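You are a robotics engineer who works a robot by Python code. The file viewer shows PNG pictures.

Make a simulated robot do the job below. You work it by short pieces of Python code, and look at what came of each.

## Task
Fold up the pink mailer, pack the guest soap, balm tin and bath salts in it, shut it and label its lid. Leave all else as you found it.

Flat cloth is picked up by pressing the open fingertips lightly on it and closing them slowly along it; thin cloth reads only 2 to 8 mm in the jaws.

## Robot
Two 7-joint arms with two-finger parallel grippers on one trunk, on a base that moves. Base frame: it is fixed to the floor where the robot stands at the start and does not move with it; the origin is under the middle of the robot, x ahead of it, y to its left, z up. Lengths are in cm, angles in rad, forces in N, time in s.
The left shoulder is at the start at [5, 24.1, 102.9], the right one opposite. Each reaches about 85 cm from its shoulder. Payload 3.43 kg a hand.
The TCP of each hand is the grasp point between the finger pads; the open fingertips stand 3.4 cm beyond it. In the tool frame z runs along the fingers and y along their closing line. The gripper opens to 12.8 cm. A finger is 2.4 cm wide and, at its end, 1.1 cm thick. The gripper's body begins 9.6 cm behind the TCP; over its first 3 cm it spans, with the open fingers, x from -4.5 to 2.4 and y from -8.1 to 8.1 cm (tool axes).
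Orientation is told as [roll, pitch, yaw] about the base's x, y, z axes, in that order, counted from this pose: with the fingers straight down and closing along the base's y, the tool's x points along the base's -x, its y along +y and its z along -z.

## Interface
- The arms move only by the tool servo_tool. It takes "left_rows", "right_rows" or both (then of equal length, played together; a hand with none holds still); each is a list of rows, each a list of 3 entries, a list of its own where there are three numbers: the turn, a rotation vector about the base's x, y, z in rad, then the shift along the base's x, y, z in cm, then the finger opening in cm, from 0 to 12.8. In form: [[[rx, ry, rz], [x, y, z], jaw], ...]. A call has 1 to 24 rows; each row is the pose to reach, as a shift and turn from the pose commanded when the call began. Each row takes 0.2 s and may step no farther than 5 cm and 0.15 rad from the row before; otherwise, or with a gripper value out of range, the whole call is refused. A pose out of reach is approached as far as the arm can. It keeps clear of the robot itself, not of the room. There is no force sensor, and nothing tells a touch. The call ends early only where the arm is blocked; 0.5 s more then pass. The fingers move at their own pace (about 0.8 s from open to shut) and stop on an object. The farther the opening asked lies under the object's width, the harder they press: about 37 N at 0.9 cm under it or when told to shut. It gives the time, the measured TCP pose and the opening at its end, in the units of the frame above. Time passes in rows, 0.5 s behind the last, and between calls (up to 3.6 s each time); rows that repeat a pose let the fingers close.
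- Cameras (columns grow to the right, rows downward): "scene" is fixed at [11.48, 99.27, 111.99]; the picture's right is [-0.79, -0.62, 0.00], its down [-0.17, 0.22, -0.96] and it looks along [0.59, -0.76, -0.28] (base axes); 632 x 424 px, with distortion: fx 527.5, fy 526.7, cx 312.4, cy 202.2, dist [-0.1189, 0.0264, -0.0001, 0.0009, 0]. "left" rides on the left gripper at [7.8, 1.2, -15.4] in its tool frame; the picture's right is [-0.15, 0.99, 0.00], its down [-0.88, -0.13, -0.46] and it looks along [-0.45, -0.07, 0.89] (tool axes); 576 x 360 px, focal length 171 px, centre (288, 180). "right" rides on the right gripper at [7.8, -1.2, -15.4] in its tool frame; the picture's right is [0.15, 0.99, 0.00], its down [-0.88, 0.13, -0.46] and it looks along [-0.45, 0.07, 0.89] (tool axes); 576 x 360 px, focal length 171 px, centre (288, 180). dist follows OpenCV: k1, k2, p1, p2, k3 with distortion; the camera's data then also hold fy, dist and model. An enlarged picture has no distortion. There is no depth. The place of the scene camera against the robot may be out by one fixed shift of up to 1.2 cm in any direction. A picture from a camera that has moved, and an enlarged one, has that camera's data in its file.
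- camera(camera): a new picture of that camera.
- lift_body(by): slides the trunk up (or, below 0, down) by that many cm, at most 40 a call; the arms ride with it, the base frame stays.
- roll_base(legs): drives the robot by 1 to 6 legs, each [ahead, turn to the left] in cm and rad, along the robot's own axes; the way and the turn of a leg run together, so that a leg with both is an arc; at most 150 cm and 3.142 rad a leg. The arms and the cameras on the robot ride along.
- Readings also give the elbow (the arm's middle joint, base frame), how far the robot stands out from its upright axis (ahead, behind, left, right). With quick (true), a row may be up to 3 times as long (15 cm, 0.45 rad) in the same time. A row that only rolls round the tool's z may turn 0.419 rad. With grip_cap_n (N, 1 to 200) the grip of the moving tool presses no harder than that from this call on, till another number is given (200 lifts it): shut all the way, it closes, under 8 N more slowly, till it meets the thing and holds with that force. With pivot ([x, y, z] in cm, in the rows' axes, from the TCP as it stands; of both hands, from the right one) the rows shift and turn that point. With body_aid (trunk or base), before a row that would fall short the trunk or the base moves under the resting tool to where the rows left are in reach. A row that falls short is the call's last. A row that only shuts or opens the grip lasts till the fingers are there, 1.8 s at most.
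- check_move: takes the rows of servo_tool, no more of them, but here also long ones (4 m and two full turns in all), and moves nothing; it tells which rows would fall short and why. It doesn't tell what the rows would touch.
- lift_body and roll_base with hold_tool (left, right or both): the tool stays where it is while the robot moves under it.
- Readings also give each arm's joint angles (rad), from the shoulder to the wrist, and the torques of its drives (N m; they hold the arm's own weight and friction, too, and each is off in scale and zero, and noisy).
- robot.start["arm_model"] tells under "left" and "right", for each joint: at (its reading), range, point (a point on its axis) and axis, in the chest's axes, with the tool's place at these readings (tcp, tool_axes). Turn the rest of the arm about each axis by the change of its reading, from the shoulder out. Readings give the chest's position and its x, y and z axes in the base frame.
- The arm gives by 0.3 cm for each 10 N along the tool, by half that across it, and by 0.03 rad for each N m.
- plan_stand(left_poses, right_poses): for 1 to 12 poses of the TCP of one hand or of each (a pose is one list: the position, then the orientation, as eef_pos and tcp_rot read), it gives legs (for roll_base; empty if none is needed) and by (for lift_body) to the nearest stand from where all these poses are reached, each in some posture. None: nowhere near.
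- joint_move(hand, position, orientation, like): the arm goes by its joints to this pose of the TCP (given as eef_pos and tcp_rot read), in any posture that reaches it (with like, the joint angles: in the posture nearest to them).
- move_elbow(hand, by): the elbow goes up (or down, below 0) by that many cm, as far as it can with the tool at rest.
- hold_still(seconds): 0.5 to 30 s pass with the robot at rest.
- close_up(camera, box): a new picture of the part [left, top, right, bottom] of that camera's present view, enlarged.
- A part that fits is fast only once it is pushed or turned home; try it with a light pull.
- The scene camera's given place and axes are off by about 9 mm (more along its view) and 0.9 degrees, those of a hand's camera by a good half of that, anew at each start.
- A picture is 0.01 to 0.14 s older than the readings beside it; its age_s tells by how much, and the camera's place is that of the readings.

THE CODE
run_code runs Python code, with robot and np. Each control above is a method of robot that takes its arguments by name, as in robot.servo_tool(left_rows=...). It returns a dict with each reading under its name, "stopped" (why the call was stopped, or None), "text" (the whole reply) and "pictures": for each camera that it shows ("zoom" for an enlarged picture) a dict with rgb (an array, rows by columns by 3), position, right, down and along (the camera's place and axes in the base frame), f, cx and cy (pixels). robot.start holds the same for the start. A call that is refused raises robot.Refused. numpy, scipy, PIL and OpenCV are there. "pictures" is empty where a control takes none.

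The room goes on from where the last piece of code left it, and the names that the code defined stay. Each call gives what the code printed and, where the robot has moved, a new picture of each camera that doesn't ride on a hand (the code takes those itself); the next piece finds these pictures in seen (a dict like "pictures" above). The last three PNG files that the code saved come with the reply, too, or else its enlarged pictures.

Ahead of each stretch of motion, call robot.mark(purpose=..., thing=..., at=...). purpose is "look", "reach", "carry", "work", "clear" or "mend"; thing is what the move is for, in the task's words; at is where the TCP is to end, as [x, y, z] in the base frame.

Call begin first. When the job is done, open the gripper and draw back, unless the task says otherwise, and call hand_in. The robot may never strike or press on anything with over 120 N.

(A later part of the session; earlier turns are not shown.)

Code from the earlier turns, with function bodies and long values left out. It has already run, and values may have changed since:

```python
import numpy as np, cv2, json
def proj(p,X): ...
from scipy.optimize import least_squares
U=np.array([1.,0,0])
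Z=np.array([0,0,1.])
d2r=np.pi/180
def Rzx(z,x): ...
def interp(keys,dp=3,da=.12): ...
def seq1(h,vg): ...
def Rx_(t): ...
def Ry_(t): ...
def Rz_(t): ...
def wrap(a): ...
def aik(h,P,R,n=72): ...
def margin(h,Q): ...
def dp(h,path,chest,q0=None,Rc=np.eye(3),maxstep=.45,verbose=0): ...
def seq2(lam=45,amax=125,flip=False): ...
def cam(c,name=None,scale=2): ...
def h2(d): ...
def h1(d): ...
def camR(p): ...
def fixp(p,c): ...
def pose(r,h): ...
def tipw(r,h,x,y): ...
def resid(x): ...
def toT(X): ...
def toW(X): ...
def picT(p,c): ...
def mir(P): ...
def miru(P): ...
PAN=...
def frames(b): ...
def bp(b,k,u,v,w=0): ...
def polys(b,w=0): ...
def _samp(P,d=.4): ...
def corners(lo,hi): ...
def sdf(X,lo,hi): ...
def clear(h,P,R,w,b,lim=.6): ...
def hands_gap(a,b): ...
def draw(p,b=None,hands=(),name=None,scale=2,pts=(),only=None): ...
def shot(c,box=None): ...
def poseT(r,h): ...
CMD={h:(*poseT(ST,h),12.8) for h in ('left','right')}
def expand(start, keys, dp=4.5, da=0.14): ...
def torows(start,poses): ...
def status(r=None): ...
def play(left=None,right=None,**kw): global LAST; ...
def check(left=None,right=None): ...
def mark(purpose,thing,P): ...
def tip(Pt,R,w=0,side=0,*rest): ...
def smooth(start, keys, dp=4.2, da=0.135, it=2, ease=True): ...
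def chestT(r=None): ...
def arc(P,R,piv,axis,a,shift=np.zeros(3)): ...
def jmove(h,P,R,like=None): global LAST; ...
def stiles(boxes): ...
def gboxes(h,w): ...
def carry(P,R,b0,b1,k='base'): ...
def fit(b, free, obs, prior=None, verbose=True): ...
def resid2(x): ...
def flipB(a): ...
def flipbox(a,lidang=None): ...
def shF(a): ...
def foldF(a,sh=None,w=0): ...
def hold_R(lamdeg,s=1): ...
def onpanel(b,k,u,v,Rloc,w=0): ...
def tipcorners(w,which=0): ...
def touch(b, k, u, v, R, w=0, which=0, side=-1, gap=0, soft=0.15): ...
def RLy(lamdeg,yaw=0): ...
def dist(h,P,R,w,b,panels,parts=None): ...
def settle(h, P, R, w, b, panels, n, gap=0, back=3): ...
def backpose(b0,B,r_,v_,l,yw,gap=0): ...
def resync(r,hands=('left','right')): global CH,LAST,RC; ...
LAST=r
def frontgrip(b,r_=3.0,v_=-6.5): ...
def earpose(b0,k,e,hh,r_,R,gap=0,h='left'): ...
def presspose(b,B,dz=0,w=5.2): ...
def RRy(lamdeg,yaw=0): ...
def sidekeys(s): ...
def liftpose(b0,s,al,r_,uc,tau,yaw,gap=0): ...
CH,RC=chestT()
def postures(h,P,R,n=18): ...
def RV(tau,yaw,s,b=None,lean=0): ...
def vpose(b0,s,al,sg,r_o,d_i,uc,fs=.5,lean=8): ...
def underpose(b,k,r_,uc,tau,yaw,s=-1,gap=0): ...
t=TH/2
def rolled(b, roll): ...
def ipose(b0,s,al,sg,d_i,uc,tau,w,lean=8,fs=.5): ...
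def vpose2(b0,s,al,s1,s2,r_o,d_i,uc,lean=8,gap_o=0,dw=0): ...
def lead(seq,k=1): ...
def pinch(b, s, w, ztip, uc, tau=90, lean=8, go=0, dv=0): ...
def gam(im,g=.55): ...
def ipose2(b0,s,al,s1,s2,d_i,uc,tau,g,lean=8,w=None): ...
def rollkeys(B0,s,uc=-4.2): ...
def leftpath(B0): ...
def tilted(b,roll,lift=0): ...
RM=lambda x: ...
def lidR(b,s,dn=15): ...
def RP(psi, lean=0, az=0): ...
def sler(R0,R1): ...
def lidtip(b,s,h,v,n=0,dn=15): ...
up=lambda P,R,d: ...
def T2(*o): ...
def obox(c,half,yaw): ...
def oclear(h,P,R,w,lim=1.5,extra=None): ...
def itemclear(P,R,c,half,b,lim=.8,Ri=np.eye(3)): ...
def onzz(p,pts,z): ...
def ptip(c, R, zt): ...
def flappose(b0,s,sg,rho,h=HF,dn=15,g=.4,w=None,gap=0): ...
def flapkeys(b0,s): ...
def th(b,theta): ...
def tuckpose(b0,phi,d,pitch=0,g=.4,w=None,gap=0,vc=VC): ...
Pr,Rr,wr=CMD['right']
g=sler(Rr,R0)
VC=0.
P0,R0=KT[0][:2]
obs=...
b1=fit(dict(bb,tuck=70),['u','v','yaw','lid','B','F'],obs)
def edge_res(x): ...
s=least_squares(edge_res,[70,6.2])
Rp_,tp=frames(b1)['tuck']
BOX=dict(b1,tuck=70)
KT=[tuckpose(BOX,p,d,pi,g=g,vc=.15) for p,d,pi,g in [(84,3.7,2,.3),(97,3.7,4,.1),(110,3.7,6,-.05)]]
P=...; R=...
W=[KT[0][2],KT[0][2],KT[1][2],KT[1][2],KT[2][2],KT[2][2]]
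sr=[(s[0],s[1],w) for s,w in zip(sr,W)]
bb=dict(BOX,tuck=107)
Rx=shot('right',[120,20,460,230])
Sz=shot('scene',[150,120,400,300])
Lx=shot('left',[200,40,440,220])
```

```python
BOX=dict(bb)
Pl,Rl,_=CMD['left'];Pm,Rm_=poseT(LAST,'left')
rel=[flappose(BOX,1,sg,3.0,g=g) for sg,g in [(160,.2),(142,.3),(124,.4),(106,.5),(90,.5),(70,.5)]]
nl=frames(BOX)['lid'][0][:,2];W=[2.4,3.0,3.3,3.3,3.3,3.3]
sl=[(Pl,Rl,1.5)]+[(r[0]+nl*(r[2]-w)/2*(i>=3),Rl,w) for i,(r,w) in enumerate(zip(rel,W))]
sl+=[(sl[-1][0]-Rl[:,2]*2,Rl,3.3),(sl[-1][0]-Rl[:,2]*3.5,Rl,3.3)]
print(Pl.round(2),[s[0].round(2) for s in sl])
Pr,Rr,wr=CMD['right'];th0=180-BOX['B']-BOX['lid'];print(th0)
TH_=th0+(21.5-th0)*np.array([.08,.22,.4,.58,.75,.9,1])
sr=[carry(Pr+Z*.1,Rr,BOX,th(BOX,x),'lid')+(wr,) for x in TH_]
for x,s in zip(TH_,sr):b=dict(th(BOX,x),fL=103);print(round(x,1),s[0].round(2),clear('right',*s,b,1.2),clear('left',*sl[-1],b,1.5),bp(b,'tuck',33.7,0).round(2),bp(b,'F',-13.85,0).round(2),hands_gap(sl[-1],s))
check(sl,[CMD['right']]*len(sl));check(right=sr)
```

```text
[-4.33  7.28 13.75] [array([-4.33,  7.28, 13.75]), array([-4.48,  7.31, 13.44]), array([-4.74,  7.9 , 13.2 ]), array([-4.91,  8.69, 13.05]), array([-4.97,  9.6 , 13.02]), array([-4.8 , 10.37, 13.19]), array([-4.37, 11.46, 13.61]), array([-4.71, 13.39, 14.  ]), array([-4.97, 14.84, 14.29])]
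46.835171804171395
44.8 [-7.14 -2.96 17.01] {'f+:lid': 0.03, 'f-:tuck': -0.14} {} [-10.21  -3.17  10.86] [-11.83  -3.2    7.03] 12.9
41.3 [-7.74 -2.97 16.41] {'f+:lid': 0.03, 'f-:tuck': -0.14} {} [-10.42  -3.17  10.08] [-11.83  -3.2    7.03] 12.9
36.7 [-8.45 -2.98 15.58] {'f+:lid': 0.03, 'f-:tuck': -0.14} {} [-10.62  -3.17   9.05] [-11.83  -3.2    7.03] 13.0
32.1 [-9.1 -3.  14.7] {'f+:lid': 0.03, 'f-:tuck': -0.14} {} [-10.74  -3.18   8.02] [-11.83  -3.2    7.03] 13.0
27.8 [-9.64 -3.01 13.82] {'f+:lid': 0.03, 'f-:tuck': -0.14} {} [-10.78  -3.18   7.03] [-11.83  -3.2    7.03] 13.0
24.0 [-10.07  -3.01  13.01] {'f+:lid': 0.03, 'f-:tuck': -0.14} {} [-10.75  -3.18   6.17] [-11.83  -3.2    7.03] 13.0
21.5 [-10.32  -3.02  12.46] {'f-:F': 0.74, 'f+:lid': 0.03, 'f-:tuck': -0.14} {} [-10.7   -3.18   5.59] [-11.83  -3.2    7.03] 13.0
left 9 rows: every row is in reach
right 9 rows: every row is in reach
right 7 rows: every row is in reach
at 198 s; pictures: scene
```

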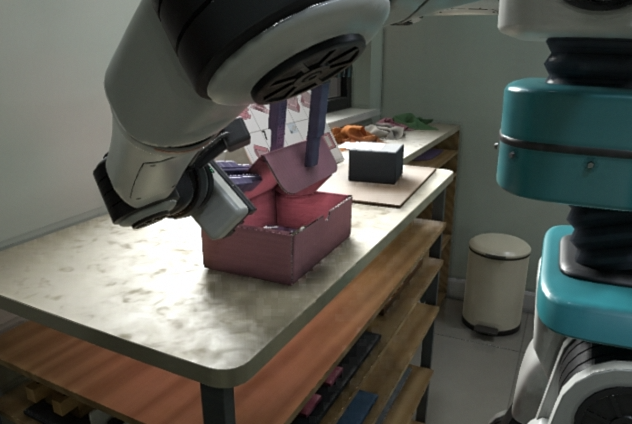

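```python
mark('clear','pink mailer, left lid flap',sl[-1][0])
print(play(sl));status()
BOX=dict(BOX,fL=103)
Rx=shot('right',[120,20,460,230]);Sz=shot('scene',[150,120,400,300]);Lx=shot('left',[200,40,440,220])
draw(Rx,BOX,name='a.png',only=['lid','tuck','F']);draw(Sz,BOX,name='b.png',only=['lid','fL','tuck','oL','F']);draw(Lx,BOX,name='c.png',only=['fL','tuck','oL']);pass
```

```text
True
left P [-5.01 14.91 14.37] err [-0.04  0.08  0.08] [0.001 0.001 0.003] w 3.3 q [ 1.1   1.22 -1.65  1.59 -0.07  0.97 -2.81] m 0.19
right P [-6.84 -3.02 17.46] err [-0.06 -0.07  0.22] [ 0.003  0.01  -0.001] w 4.56 q [ 1.55  0.15 -1.51  1.66 -1.68  1.62 -0.07] m 0.39
at 200 s; pictures: scene, a.png, b.png, c.png
```

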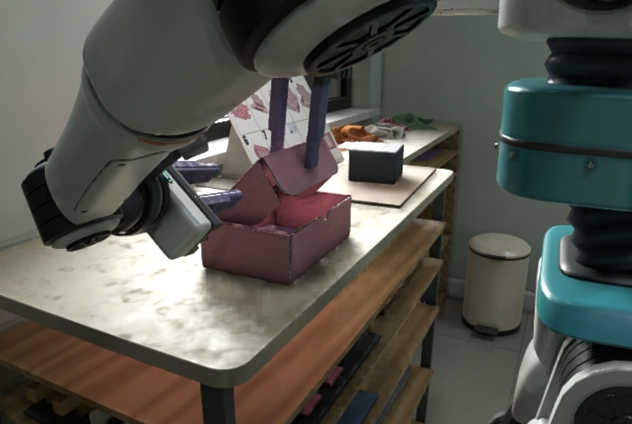

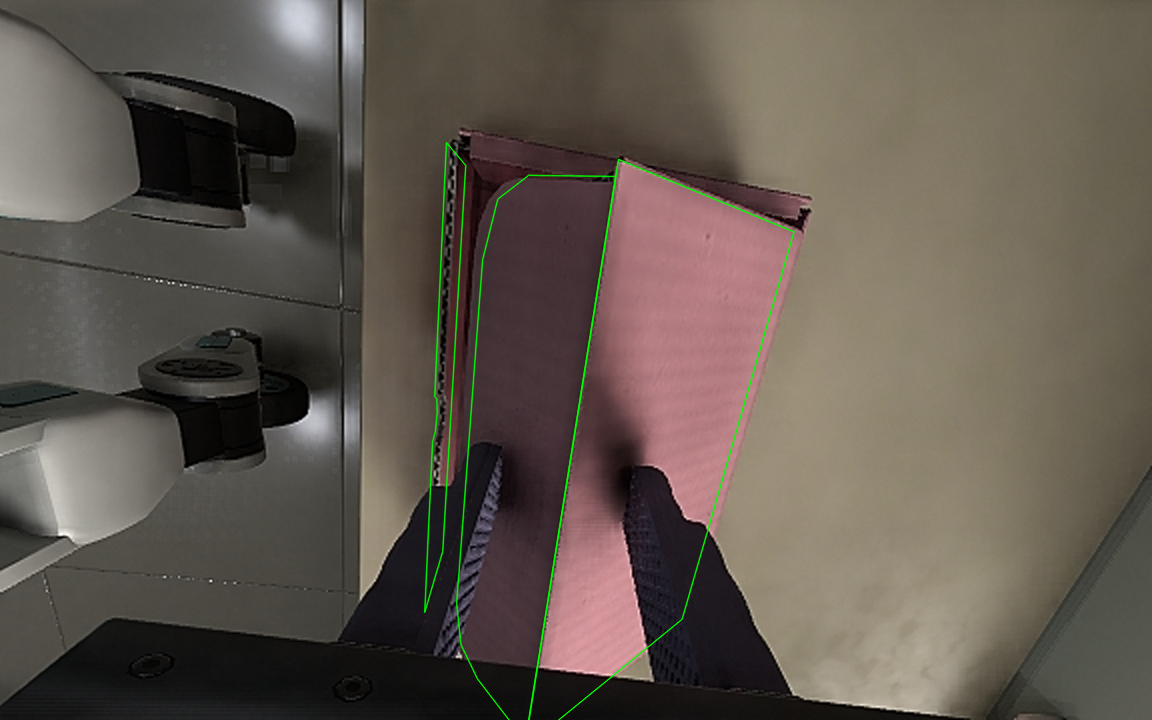

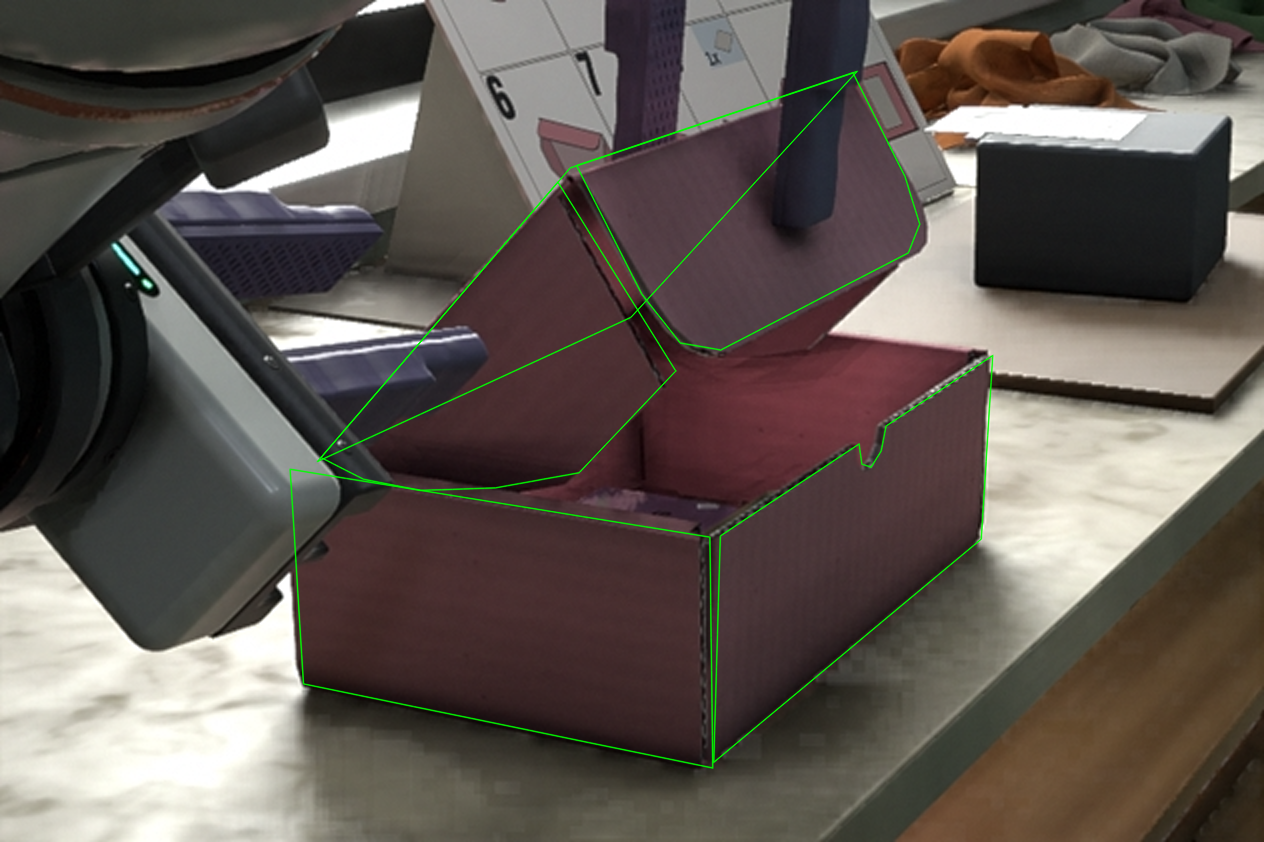

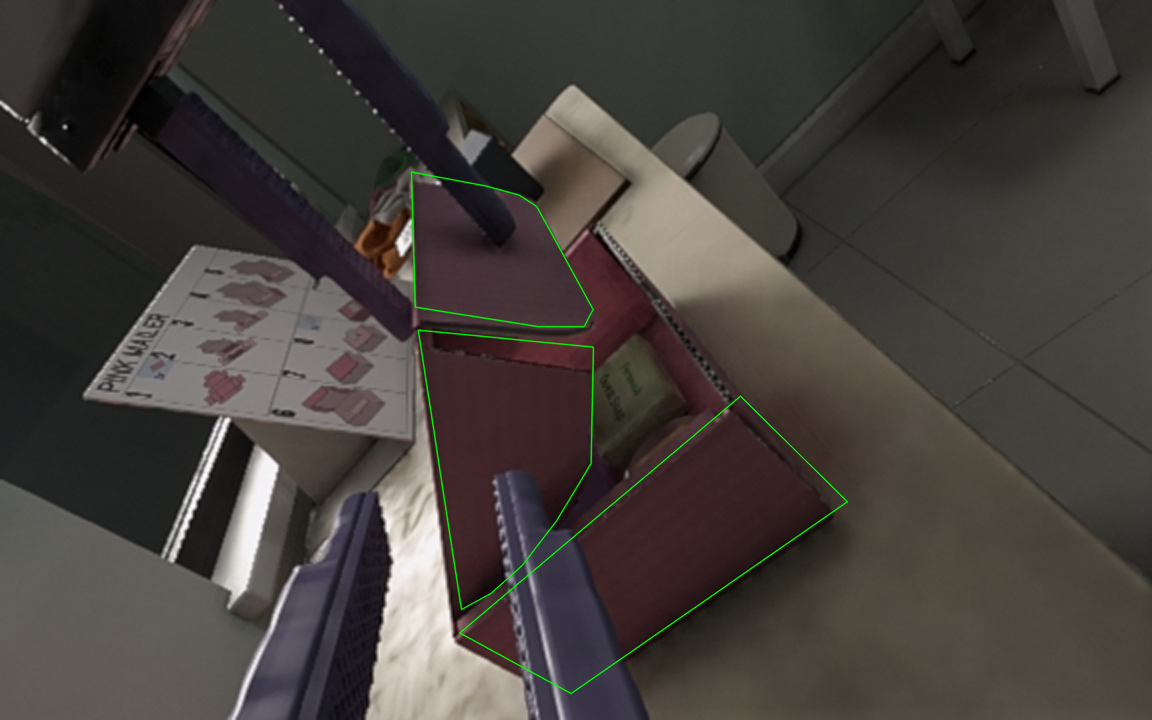

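```python
BOX=dict(BOX,u=BOX['u']+.22,fL=100,lid=BOX['lid']+1.2);th0=180-BOX['B']-BOX['lid']
TH_=th0+(21.5-th0)*np.array([.05,.18,.36,.55,.73,.89,1])
sr=[carry(Pr+U*.1,Rr,BOX,th(BOX,x),'lid')+(4.2,) for x in TH_]
mark('work','pink mailer, lid',sr[-1][0])
print(play(right=sr));status()
bb=dict(th(BOX,21.5),tuck=108)
Rx=shot('right',[120,20,460,230]);Sz=shot('scene',[150,140,400,300]);Lx=shot('left',[200,60,440,240])
draw(Rx,bb,name='a.png',only=['lid','tuck','F']);draw(Sz,bb,name='b.png',only=['lid','tuck','oL','F']);draw(Lx,None,name='c.png');pass
```

```text
True
left P [-5.19 14.83 14.38] err [-0.22 -0.01  0.09] [0.001 0.001 0.001] w 3.3 q [ 1.1   1.22 -1.65  1.59 -0.07  0.97 -2.81] m 0.19
right P [-10.18  -3.08  12.54] err [-0.13 -0.07 -0.04] [ 0.001 -0.    -0.001] w 4.13 q [ 1.53  0.1  -1.76  2.03 -2.18  1.62  0.41] m 0.39
at 202 s; pictures: scene, a.png, b.png, c.png
```

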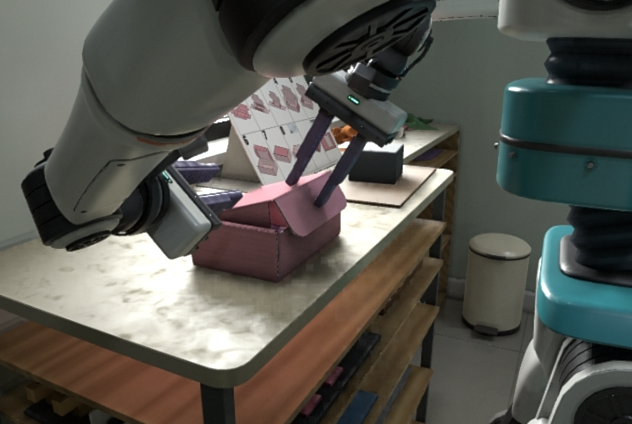

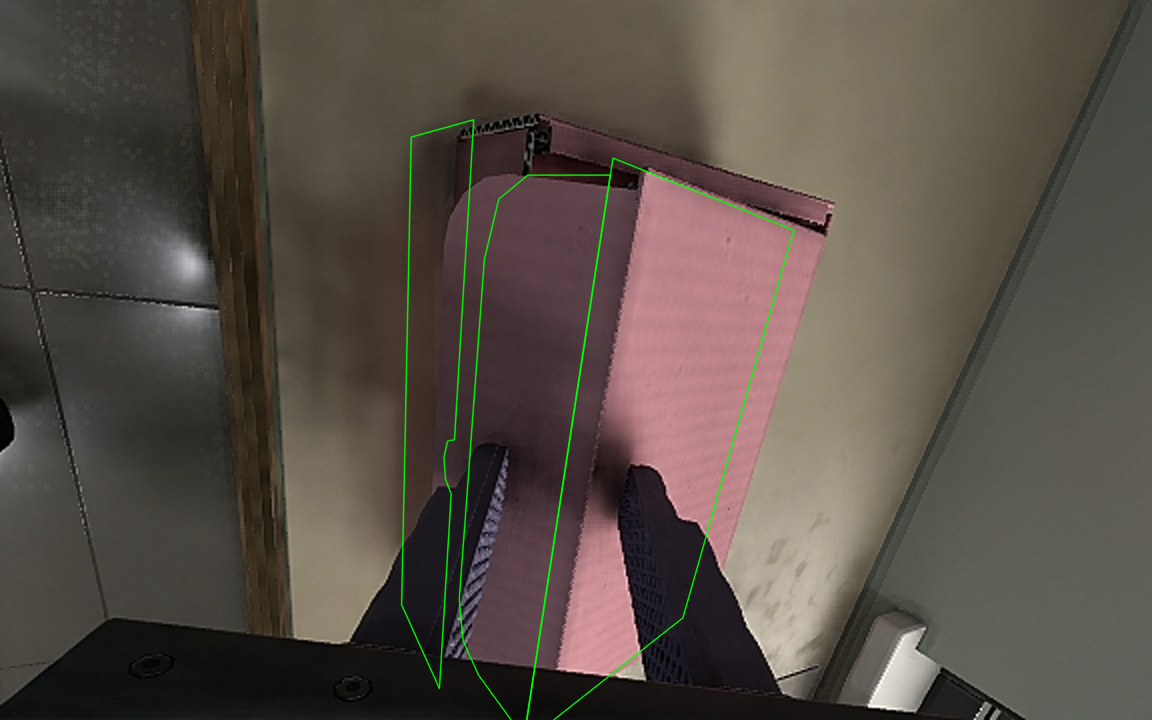

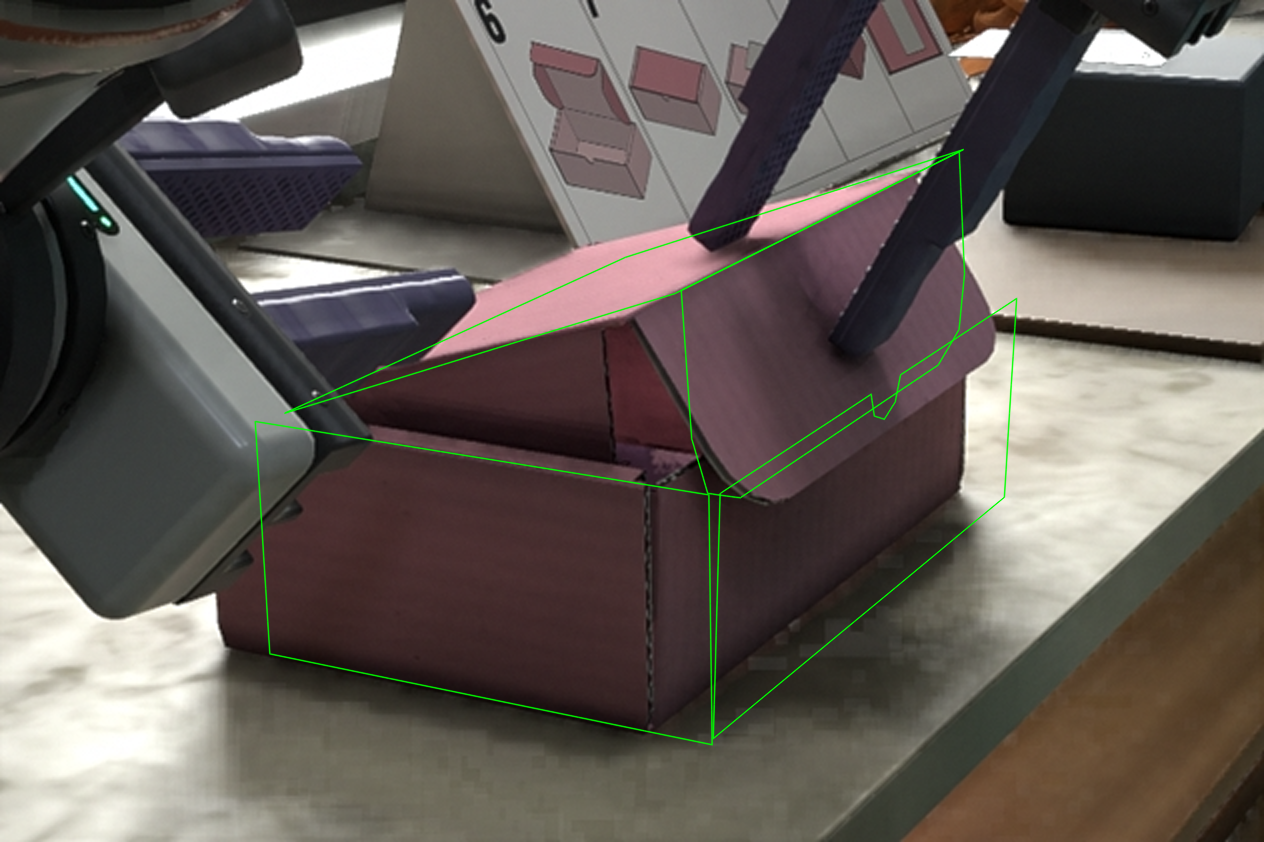

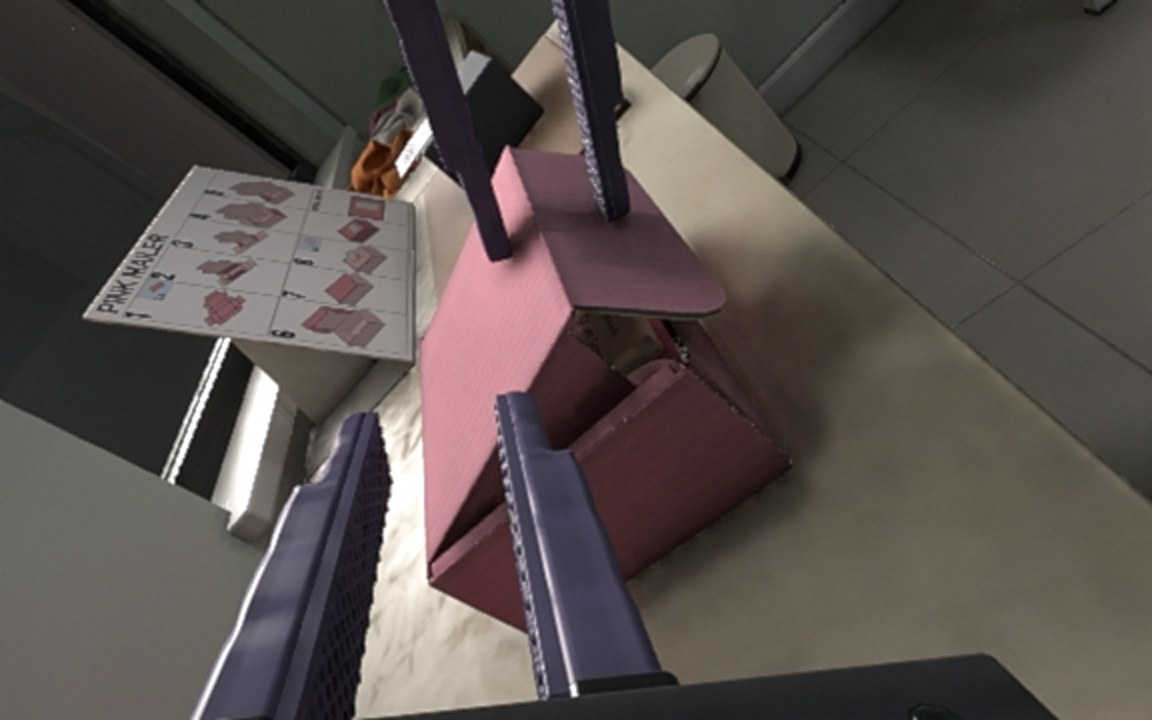

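```python
obs=[(Rx,2,[('lid',27.3,9.7,-t,646,170),('oL',-7.1,17.75,-t,538,116),('oL',7.1,17.75,-t,834,204),('oL',-7.1,10.8,-t,462,130),('lid',13.85,9.7,-t,826,232)]),
(Sz,2,[('oL',7.1,10.8,-t,225,646),('oL',-7.1,10.8,-t,651,729),('oL',-7.1,17.75,0,648,484),('F',-6.95,-10.45,-t,961,490),('lid',27.3,9.7,0,630,317)]),
(Lx,2,[('oL',-7.1,10.8,-t,793,465),('oL',-7.1,17.75,0,682,365),('lid',27.3,9.7,0,574,309),('oL',7.1,17.75,0,430,580),('lid',27.3,-9.7,-t,510,147)])]
b1=fit(dict(bb,u=-2.8,tuck=72),['u','v','yaw','lid','B'],obs)
P,R=poseT(LAST,'right')
for ph in (66,70,74,78):
    b1['tuck']=ph;print(ph,clear('right',P,R,4.13,b1,2))
b1['tuck']=72;print(180-b1['B']-b1['lid'])
draw(Rx,b1,name='a.png',only=['lid','tuck','F']);draw(Sz,b1,name='b.png',only=['lid','tuck','oL','F']);draw(Lx,b1,name='c.png',only=['lid','tuck','oL','F']);pass
```

```text
{'u': -2.5, 'v': -3.01, 'yaw': 1.0, 'lid': 73.54, 'B': 89.37} rms cm 0.145 max 0.36
66 {'f-:F': 1.44, 'f+:lid': 0.09, 'f+:tuck': 1.1, 'f-:tuck': -0.24}
70 {'f-:F': 1.44, 'f+:lid': 0.09, 'f+:tuck': 1.1, 'f-:tuck': -0.03}
74 {'f-:F': 1.44, 'f+:lid': 0.09, 'f+:tuck': 1.1, 'f-:tuck': 0.17}
78 {'f-:F': 1.44, 'f+:lid': 0.09, 'f+:tuck': 1.1, 'f-:tuck': 0.38}
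17.084264138988374
at 202 s; pictures: a.png, b.png, c.png
```

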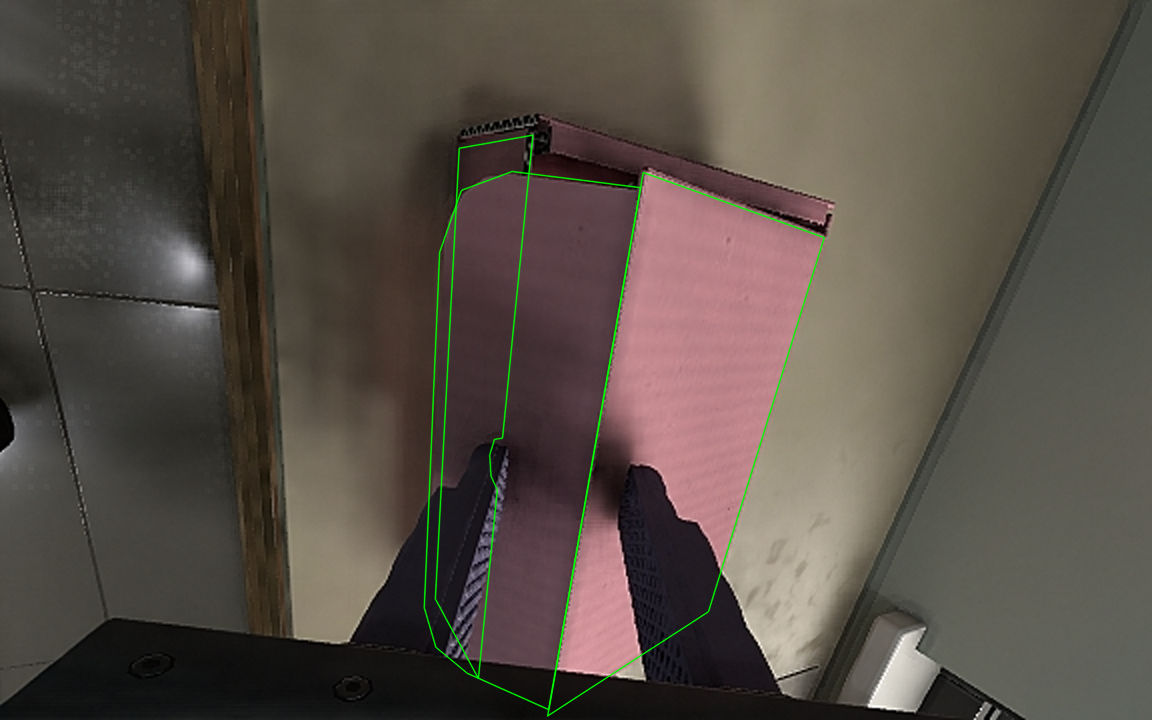

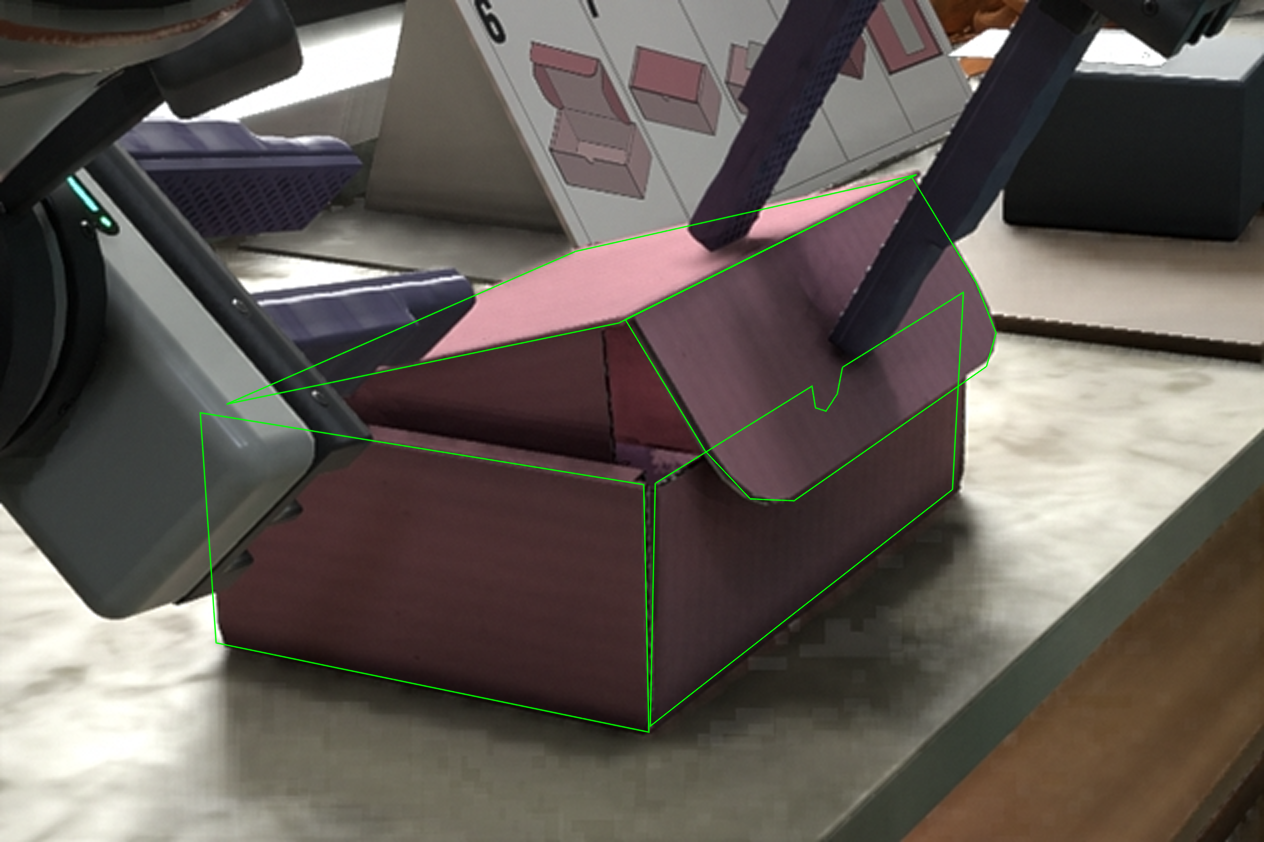

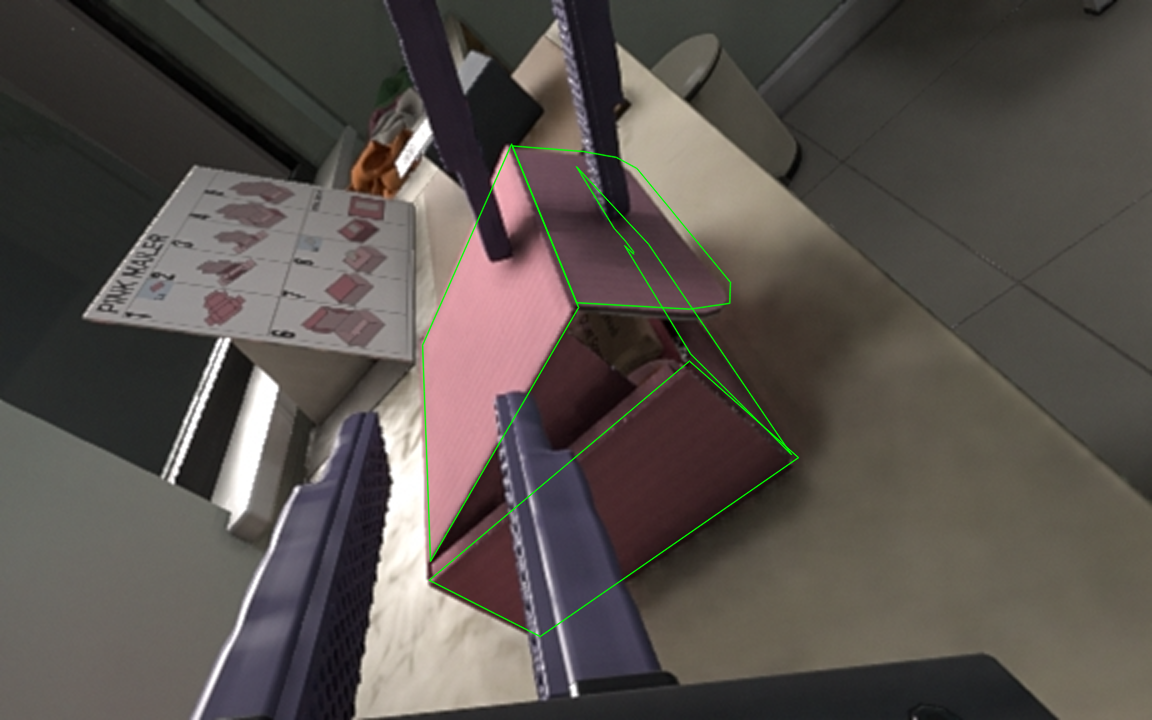

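```python
BOX=dict(b1,u=-2.6)
def backstop(b,vc=-1,z=3.4,dn=45,tw=6,gap=0):
    Rb,tb=frames(b)['base'];R=Rzx(-Rb[:,1]*np.cos(dn*d2r)-Z*np.sin(dn*d2r),Z)
    R=Rzx(R[:,2]*np.cos(tw*d2r)-Rb[:,0]*np.sin(tw*d2r),R[:,0])
    P=tip(Rb@np.array([8.2,vc,0])+np.array([tb[0],tb[1],z]),R)
    return settle('left',P,R,0,b,['B'],-Rb[:,0],gap,back=2),R
Pb,Rb_=backstop(BOX,gap=1.3);Bn=dict(BOX,u=-3.5);Pc,_=backstop(Bn,gap=-.1)
Pl,Rl,wl=CMD['left'];f=sler(Rl,Rb_)
sl=smooth(CMD['left'],[(np.array([2,14,15]),f(.45),0),(Pb+np.array([.6,4.5,4.5]),f(.95),0),(Pb,Rb_,0)],dp=3.8,it=1)
sl+=expand(sl[-1],[(Pc,Rb_,0,3)])
b40=dict(th(BOX,41),tuck=64)
Pt,Rt,wt,_=tuckpose(dict(th(Bn,41),tuck=64),64,4.8,18,w=6.8,gap=.9,vc=.5)
Pr,Rr,wr=CMD['right']
mid=carry(Pr,Rr,BOX,th(BOX,30),'lid')
sr=smooth(CMD['right'],[(mid[0]+np.array([-.3,0,.2]),sler(Rr,Rt)(.5),5.5),(Pt,Rt,wt)],dp=1.3,it=1)
print(len(sl),len(sr),Pt.round(2))
for s in sl:print(s[0].round(1),clear('left',*s,b40,1.2),clear('left',*s,BOX,.8),hands_gap(s,sr[-1]))
print(clear('right',*sr[-1],dict(th(Bn,41),tuck=64),2))
print(dp('left',[CMD['left'][:2]]+[s[:2] for s in sl],CH,np.array(LAST['left_joint angles']),RC,verbose=4)[0]);check(sl,sr)
```

```text
13 7 [-8.87 -2.61 19.4 ]
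[-3.7 14.7 14.4] {} {} 12.6
[-1.7 14.4 14.6] {} {} 12.7
[ 0.3 14.2 14.8] {} {} 12.8
[ 2.2 13.1 14.6] {} {} 12.6
[ 3.8 10.6 13.5] {} {} 11.8
[ 5.4  7.7 12.3] {} {} 11.6
[ 6.9  4.9 11. ] {} {} 11.8
[7.7 2.  9.2] {} {} 10.2
[ 7.5 -0.5  6.8] {} {} 8.1
[ 7.3 -1.4  5.8] {} {} 7.5
[ 6.6 -1.5  5.8] {'f+:B': 0.61, 'F+:B': 0.54, 'f+:lid': 0.97, 'F+:lid': 0.54, 'rail:lid': 0.81, 'rail:fL': 0.82} {'f+:B': 0.61, 'F+:B': 0.54, 'F+:lid': 0.54} 7.1
[ 5.8 -1.5  5.8] {'f+:B': -0.13, 'f-:B': 0.94, 'F+:B': -0.22, 'f+:lid': 0.22, 'F+:lid': -0.21, 'rail:lid': 0.36, 'rail:fL': 0.36} {'f+:B': -0.13, 'F+:B': -0.22, 'f+:lid': 0.22, 'F+:lid': -0.21} 6.7
[ 5.  -1.5  5.8] {'f+:B': -0.68, 'f-:B': 0.18, 'F+:B': -0.92, 'F-:B': 0.59, 'f+:lid': -0.34, 'f-:lid': 0.55, 'F+:lid': -0.92, 'F-:lid': 0.59, 'body:lid': 0.95, 'rail:lid': -0.04, 'body:fL': 0.95, 'rail:fL': -0.01} {'f+:B': -0.68, 'f-:B': 0.18, 'F+:B': -0.92, 'F-:B': 0.59, 'f+:lid': -0.34, 'f-:lid': 0.55, 'F+:lid': -0.92, 'F-:lid': 0.59} 6.4
{'f-:tuck': 0.9}
0 [ 1.04  1.21 -1.58  1.57 -0.1   0.98 -2.81] [16. 52. -7.]
4 [ 1.3   1.   -1.64  1.4  -0.49  0.98 -2.04] [23. 49. -5.]
8 [ 1.38  0.48 -1.75  0.97 -0.69  1.08 -1.49] [33. 37. -6.]
12 [ 1.34  0.42 -1.77  1.   -0.73  0.99 -1.43] [33. 35. -7.]
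('ok', 0.2, 2.9)
left 13 rows: every row is in reach
right 7 rows: every row is in reach
at 202 s; pictures: scene
```

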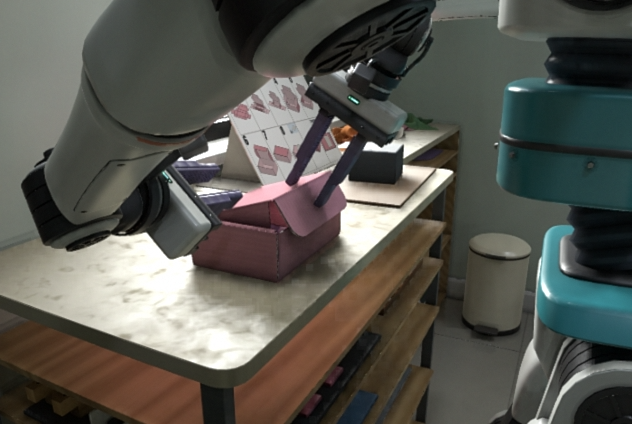

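```python
Pb,Rb_=backstop(BOX,dn=54,z=3.3,gap=1.3);Pc,_=backstop(Bn,dn=54,z=3.3,gap=-.1);f=sler(Rl,Rb_)
sl=smooth(CMD['left'],[(np.array([2,14,15]),f(.45),0),(Pb+np.array([.6,4,5]),f(.95),0),(Pb,Rb_,0)],dp=3.8,it=1)
sl+=expand(sl[-1],[(Pc,Rb_,0,3)]);sl=[(s[0],s[1],0.) for s in sl]
print(clear('left',*sl[-1],dict(th(Bn,43),tuck=64),1.5),[clear('left',*s,b40,1.0) for s in sl[:-2]],hands_gap(sl[-1],sr[-1]))
mark('mend','pink mailer, tuck flap',sr[-1][0])
print(play(sl,sr));status()
bb=dict(th(Bn,41),tuck=64)
Rx=shot('right',[120,20,460,230]);Sz=shot('scene',[150,120,400,300]);Lx=shot('left')
draw(Rx,bb,name='a.png',only=['lid','tuck','F']);draw(Sz,bb,name='b.png',only=['lid','tuck','oL','F']);draw(Lx,bb,name='c.png',only=['lid','tuck','oL','B']);pass
```

```text
{'f+:B': -0.01, 'f-:B': 1.08, 'F+:B': -0.1, 'F-:B': 1.49, 'f+:lid': 0.33, 'f-:lid': 1.42, 'F+:lid': -0.1, 'F-:lid': 1.49, 'rail:lid': 1.25} [{}, {}, {}, {}, {}, {}, {}, {}, {}, {}, {'f+:B': 0.62, 'F+:B': 0.53, 'f+:lid': 0.96, 'F+:lid': 0.53}] 4.5
True
left P [ 5.18 -1.73  6.19] err [0.14 0.14 0.15] [-0.002 -0.008  0.007] w 0.0 q [ 1.61  0.35 -2.16  1.13 -0.52  0.87 -1.35] m 0.40
right P [-9.18 -2.46 19.75] err [-0.31  0.15  0.35] [-0.002 -0.004  0.002] w 6.77 q [ 1.64  0.13 -1.54  1.88 -1.8   1.64  0.17] m 0.37
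at 206 s; pictures: scene, a.png, b.png, c.png
```

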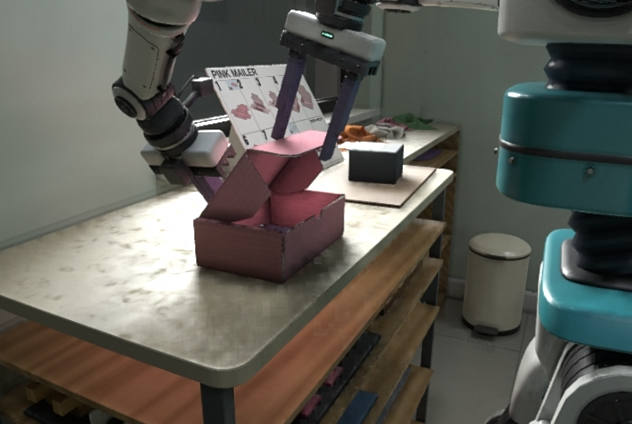

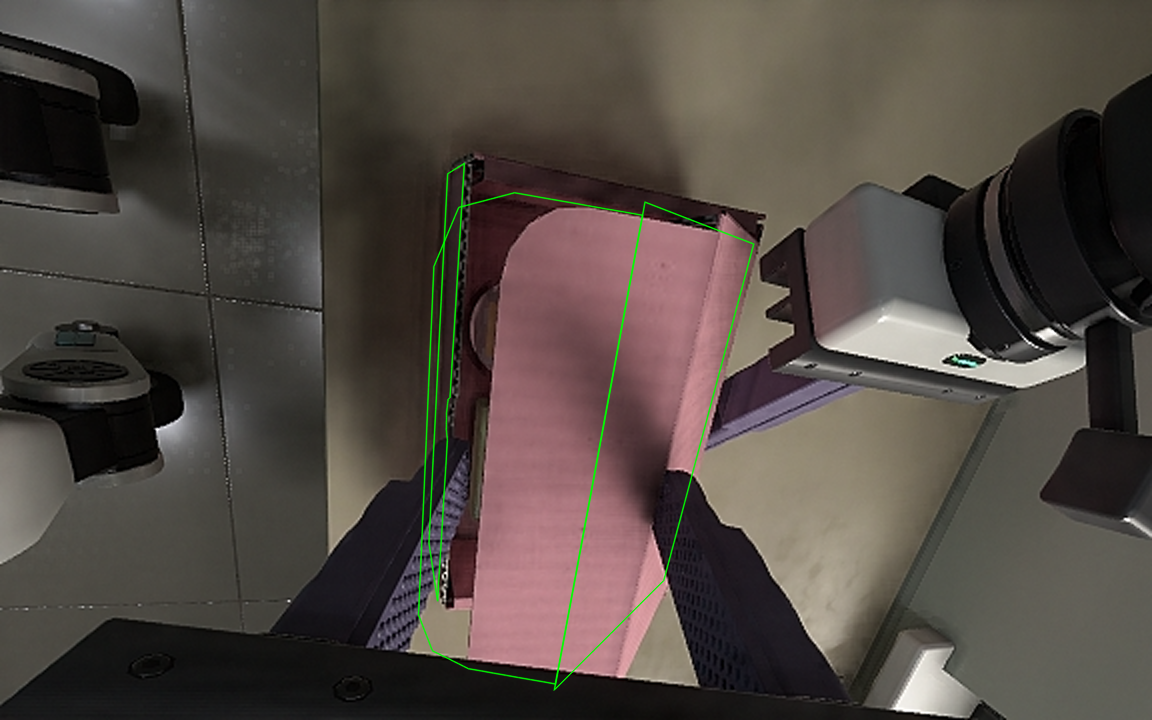

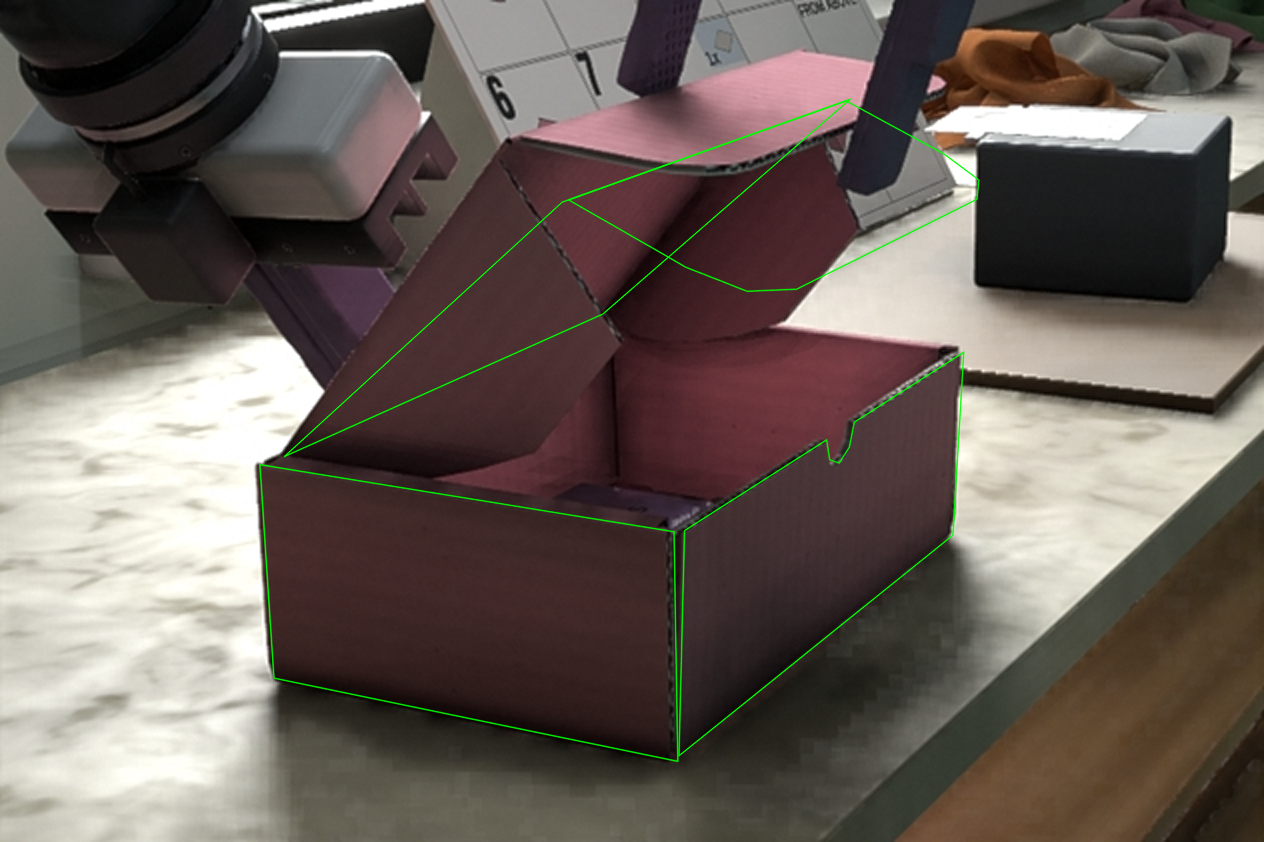

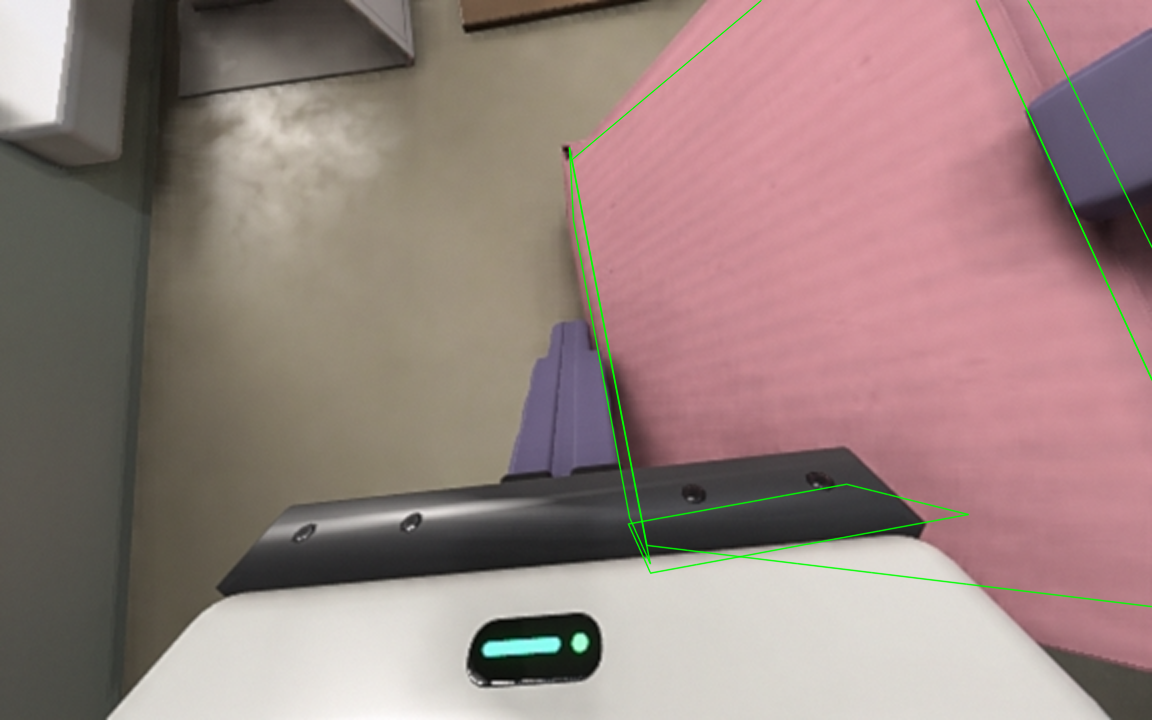

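```python
obs=[(Sz,2,[('lid',27.3,9.7,0,509,139),('lid',27.3,-9.7,0,803,52),('oL',7.1,10.8,-t,272,680),('oL',-7.1,10.8,-t,677,761),('oL',-7.1,17.75,0,671,530),('F',-13.85,-10.45,0,961,353),('tuck',33.7,6.9,0,738,167),('lid',13.85,9.7,0,285,456)]),
(Rx,2,[('lid',27.3,9.7,-t,724,214),('oL',-7.1,17.75,-t,470,153),('oL',7.1,17.75,-t,765,215)])]
BOX=fit(dict(bb,lid=39,tuck=55),['u','v','yaw','lid','B','tuck'],obs);print(180-BOX['B']-BOX['lid'])
draw(Sz,BOX,name='a.png',only=['lid','tuck','oL','F'])
KT=[]
for T_,p,d,pi,w,g,gap in [(52.5,55,5.0,18,6.2,0,1.0),(52,55,5.0,18,6.2,0,0),(47,58,4.9,18,6.2,0,0),(41,62,4.6,19,6.2,0,0),(36,68,4.3,20,6.2,0,0),(33,79,4.15,22,6.2,0,0),(32,90,4.05,24,6.2,0,0),(31.5,100,4,26,6.2,0,0),(30,108,4,28,6.2,0,0),(26,109,3.95,29,6.2,0,0),(22,109,3.9,30,6.2,0,0)]:
    k=tuckpose(th(BOX,T_),p,d,pi,w=w,g=g,gap=gap,vc=.5);KT.append(k);b=k[3]
    print(T_,p,k[0].round(2),clear('right',*k[:3],b,2.2),(bp(b,'tuck',33.7,0)-bp(b,'F',-13.85,0)).round(2),hands_gap(CMD['left'],k[:3]))
print(CMD['right'][0].round(2))
```

```text
{'u': -3.42, 'v': -3.06, 'yaw': 1.18, 'lid': 40.04, 'B': 89.06, 'tuck': 57.86} rms cm 0.1 max 0.47
50.8943989840728
52.5 55 [-6.9  -2.63 23.15] {'f-:tuck': 1.0} [-2.80e-01 -1.00e-02  1.04e+01] 5.6
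52 55 [-6.96 -2.63 22.03] {'f-:tuck': 0.01} [-3.700e-01 -1.000e-02  1.027e+01] 5.4
47 58 [-7.82 -2.65 20.53] {'f+:lid': 2.06, 'f+:tuck': 2.06, 'f-:tuck': 0.01} [-1.15 -0.02  8.62] 4.7
41 62 [-8.56 -2.66 18.75] {'f+:lid': 1.68, 'f+:tuck': 1.97, 'f-:tuck': 0.01} [-1.82 -0.04  6.54] 4.3
36 68 [-8.95 -2.67 17.2 ] {'f+:lid': 1.35, 'f+:tuck': 2.13, 'f-:tuck': 0.0} [-2.   -0.04  4.52] 4.4
33 79 [-8.93 -2.67 15.89] {'f+:lid': 1.03, 'f-:tuck': 0.0} [-1.42 -0.03  2.73] 4.5
32 90 [-8.55 -2.66 15.23] {'f+:lid': 1.03, 'f-:tuck': 0.0} [-0.49 -0.01  1.71] 4.4
31.5 100 [-8.12 -2.65 14.85] {'f+:lid': 1.16, 'f-:tuck': 0.01} [0.49 0.01 1.08] 4.2
30 108 [-7.83 -2.65 14.36] {'f+:lid': 1.3, 'f-:tuck': 0.0} [1.33 0.03 0.47] 4.2
26 109 [-8.01 -2.65 13.53] {'f-:F': 1.47, 'f+:lid': 1.18, 'f-:tuck': 0.02} [ 1.44  0.03 -0.45] 4.5
22 109 [-8.19 -2.66 12.7 ] {'f-:F': 0.68, 'f+:lid': 1.03, 'f-:lid': 2.09, 'f-:tuck': 0.04} [ 1.5   0.03 -1.35] 4.8
[-8.87 -2.61 19.4 ]
at 206 s; pictures: a.png
```

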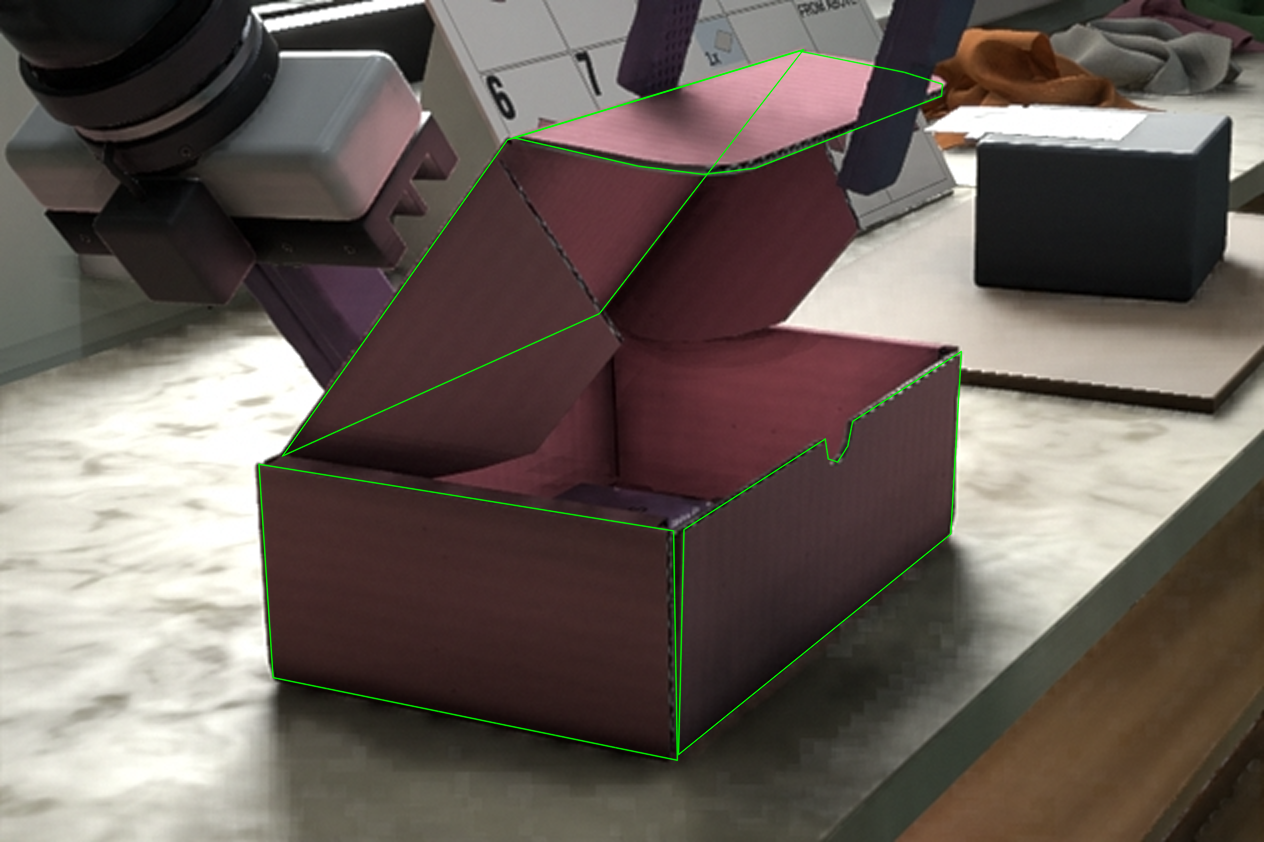

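```python
Pr,Rr,wr=CMD['right']
sr=[(Pr-Rr[:,2]*1.6,Rr,6.2),(Pr-Rr[:,2]*3.2+U*.3,Rr,6.2),(KT[0][0]+np.array([-1.1,0,.1]),Rr,6.2),KT[0][:3]]+[k[:3] for k in KT[1:5]]
sr+=expand(sr[-1],[k[:3]+(2,) for k in KT[5:8]])
mark('mend','pink mailer, tuck flap',sr[-1][0])
print(play(right=sr));status()
bb=KT[7][3]
Rx=shot('right',[120,20,460,230]);Sz=shot('scene',[150,140,400,300])
draw(Rx,bb,name='a.png',only=['lid','tuck','F']);draw(Sz,bb,name='b.png',only=['lid','tuck','oL','F']);pass
```

```text
True
left P [ 4.91 -1.76  6.13] err [-0.13  0.11  0.09] [-0.003 -0.001  0.003] w 0.0 q [ 1.61  0.35 -2.17  1.14 -0.52  0.87 -1.35] m 0.40
right P [-8.33 -2.54 14.95] err [-0.21  0.11  0.1 ] [0.002 0.002 0.004] w 6.21 q [ 1.58  0.13 -1.68  1.95 -2.04  1.58  0.27] m 0.42
at 209 s; pictures: scene, a.png, b.png
```

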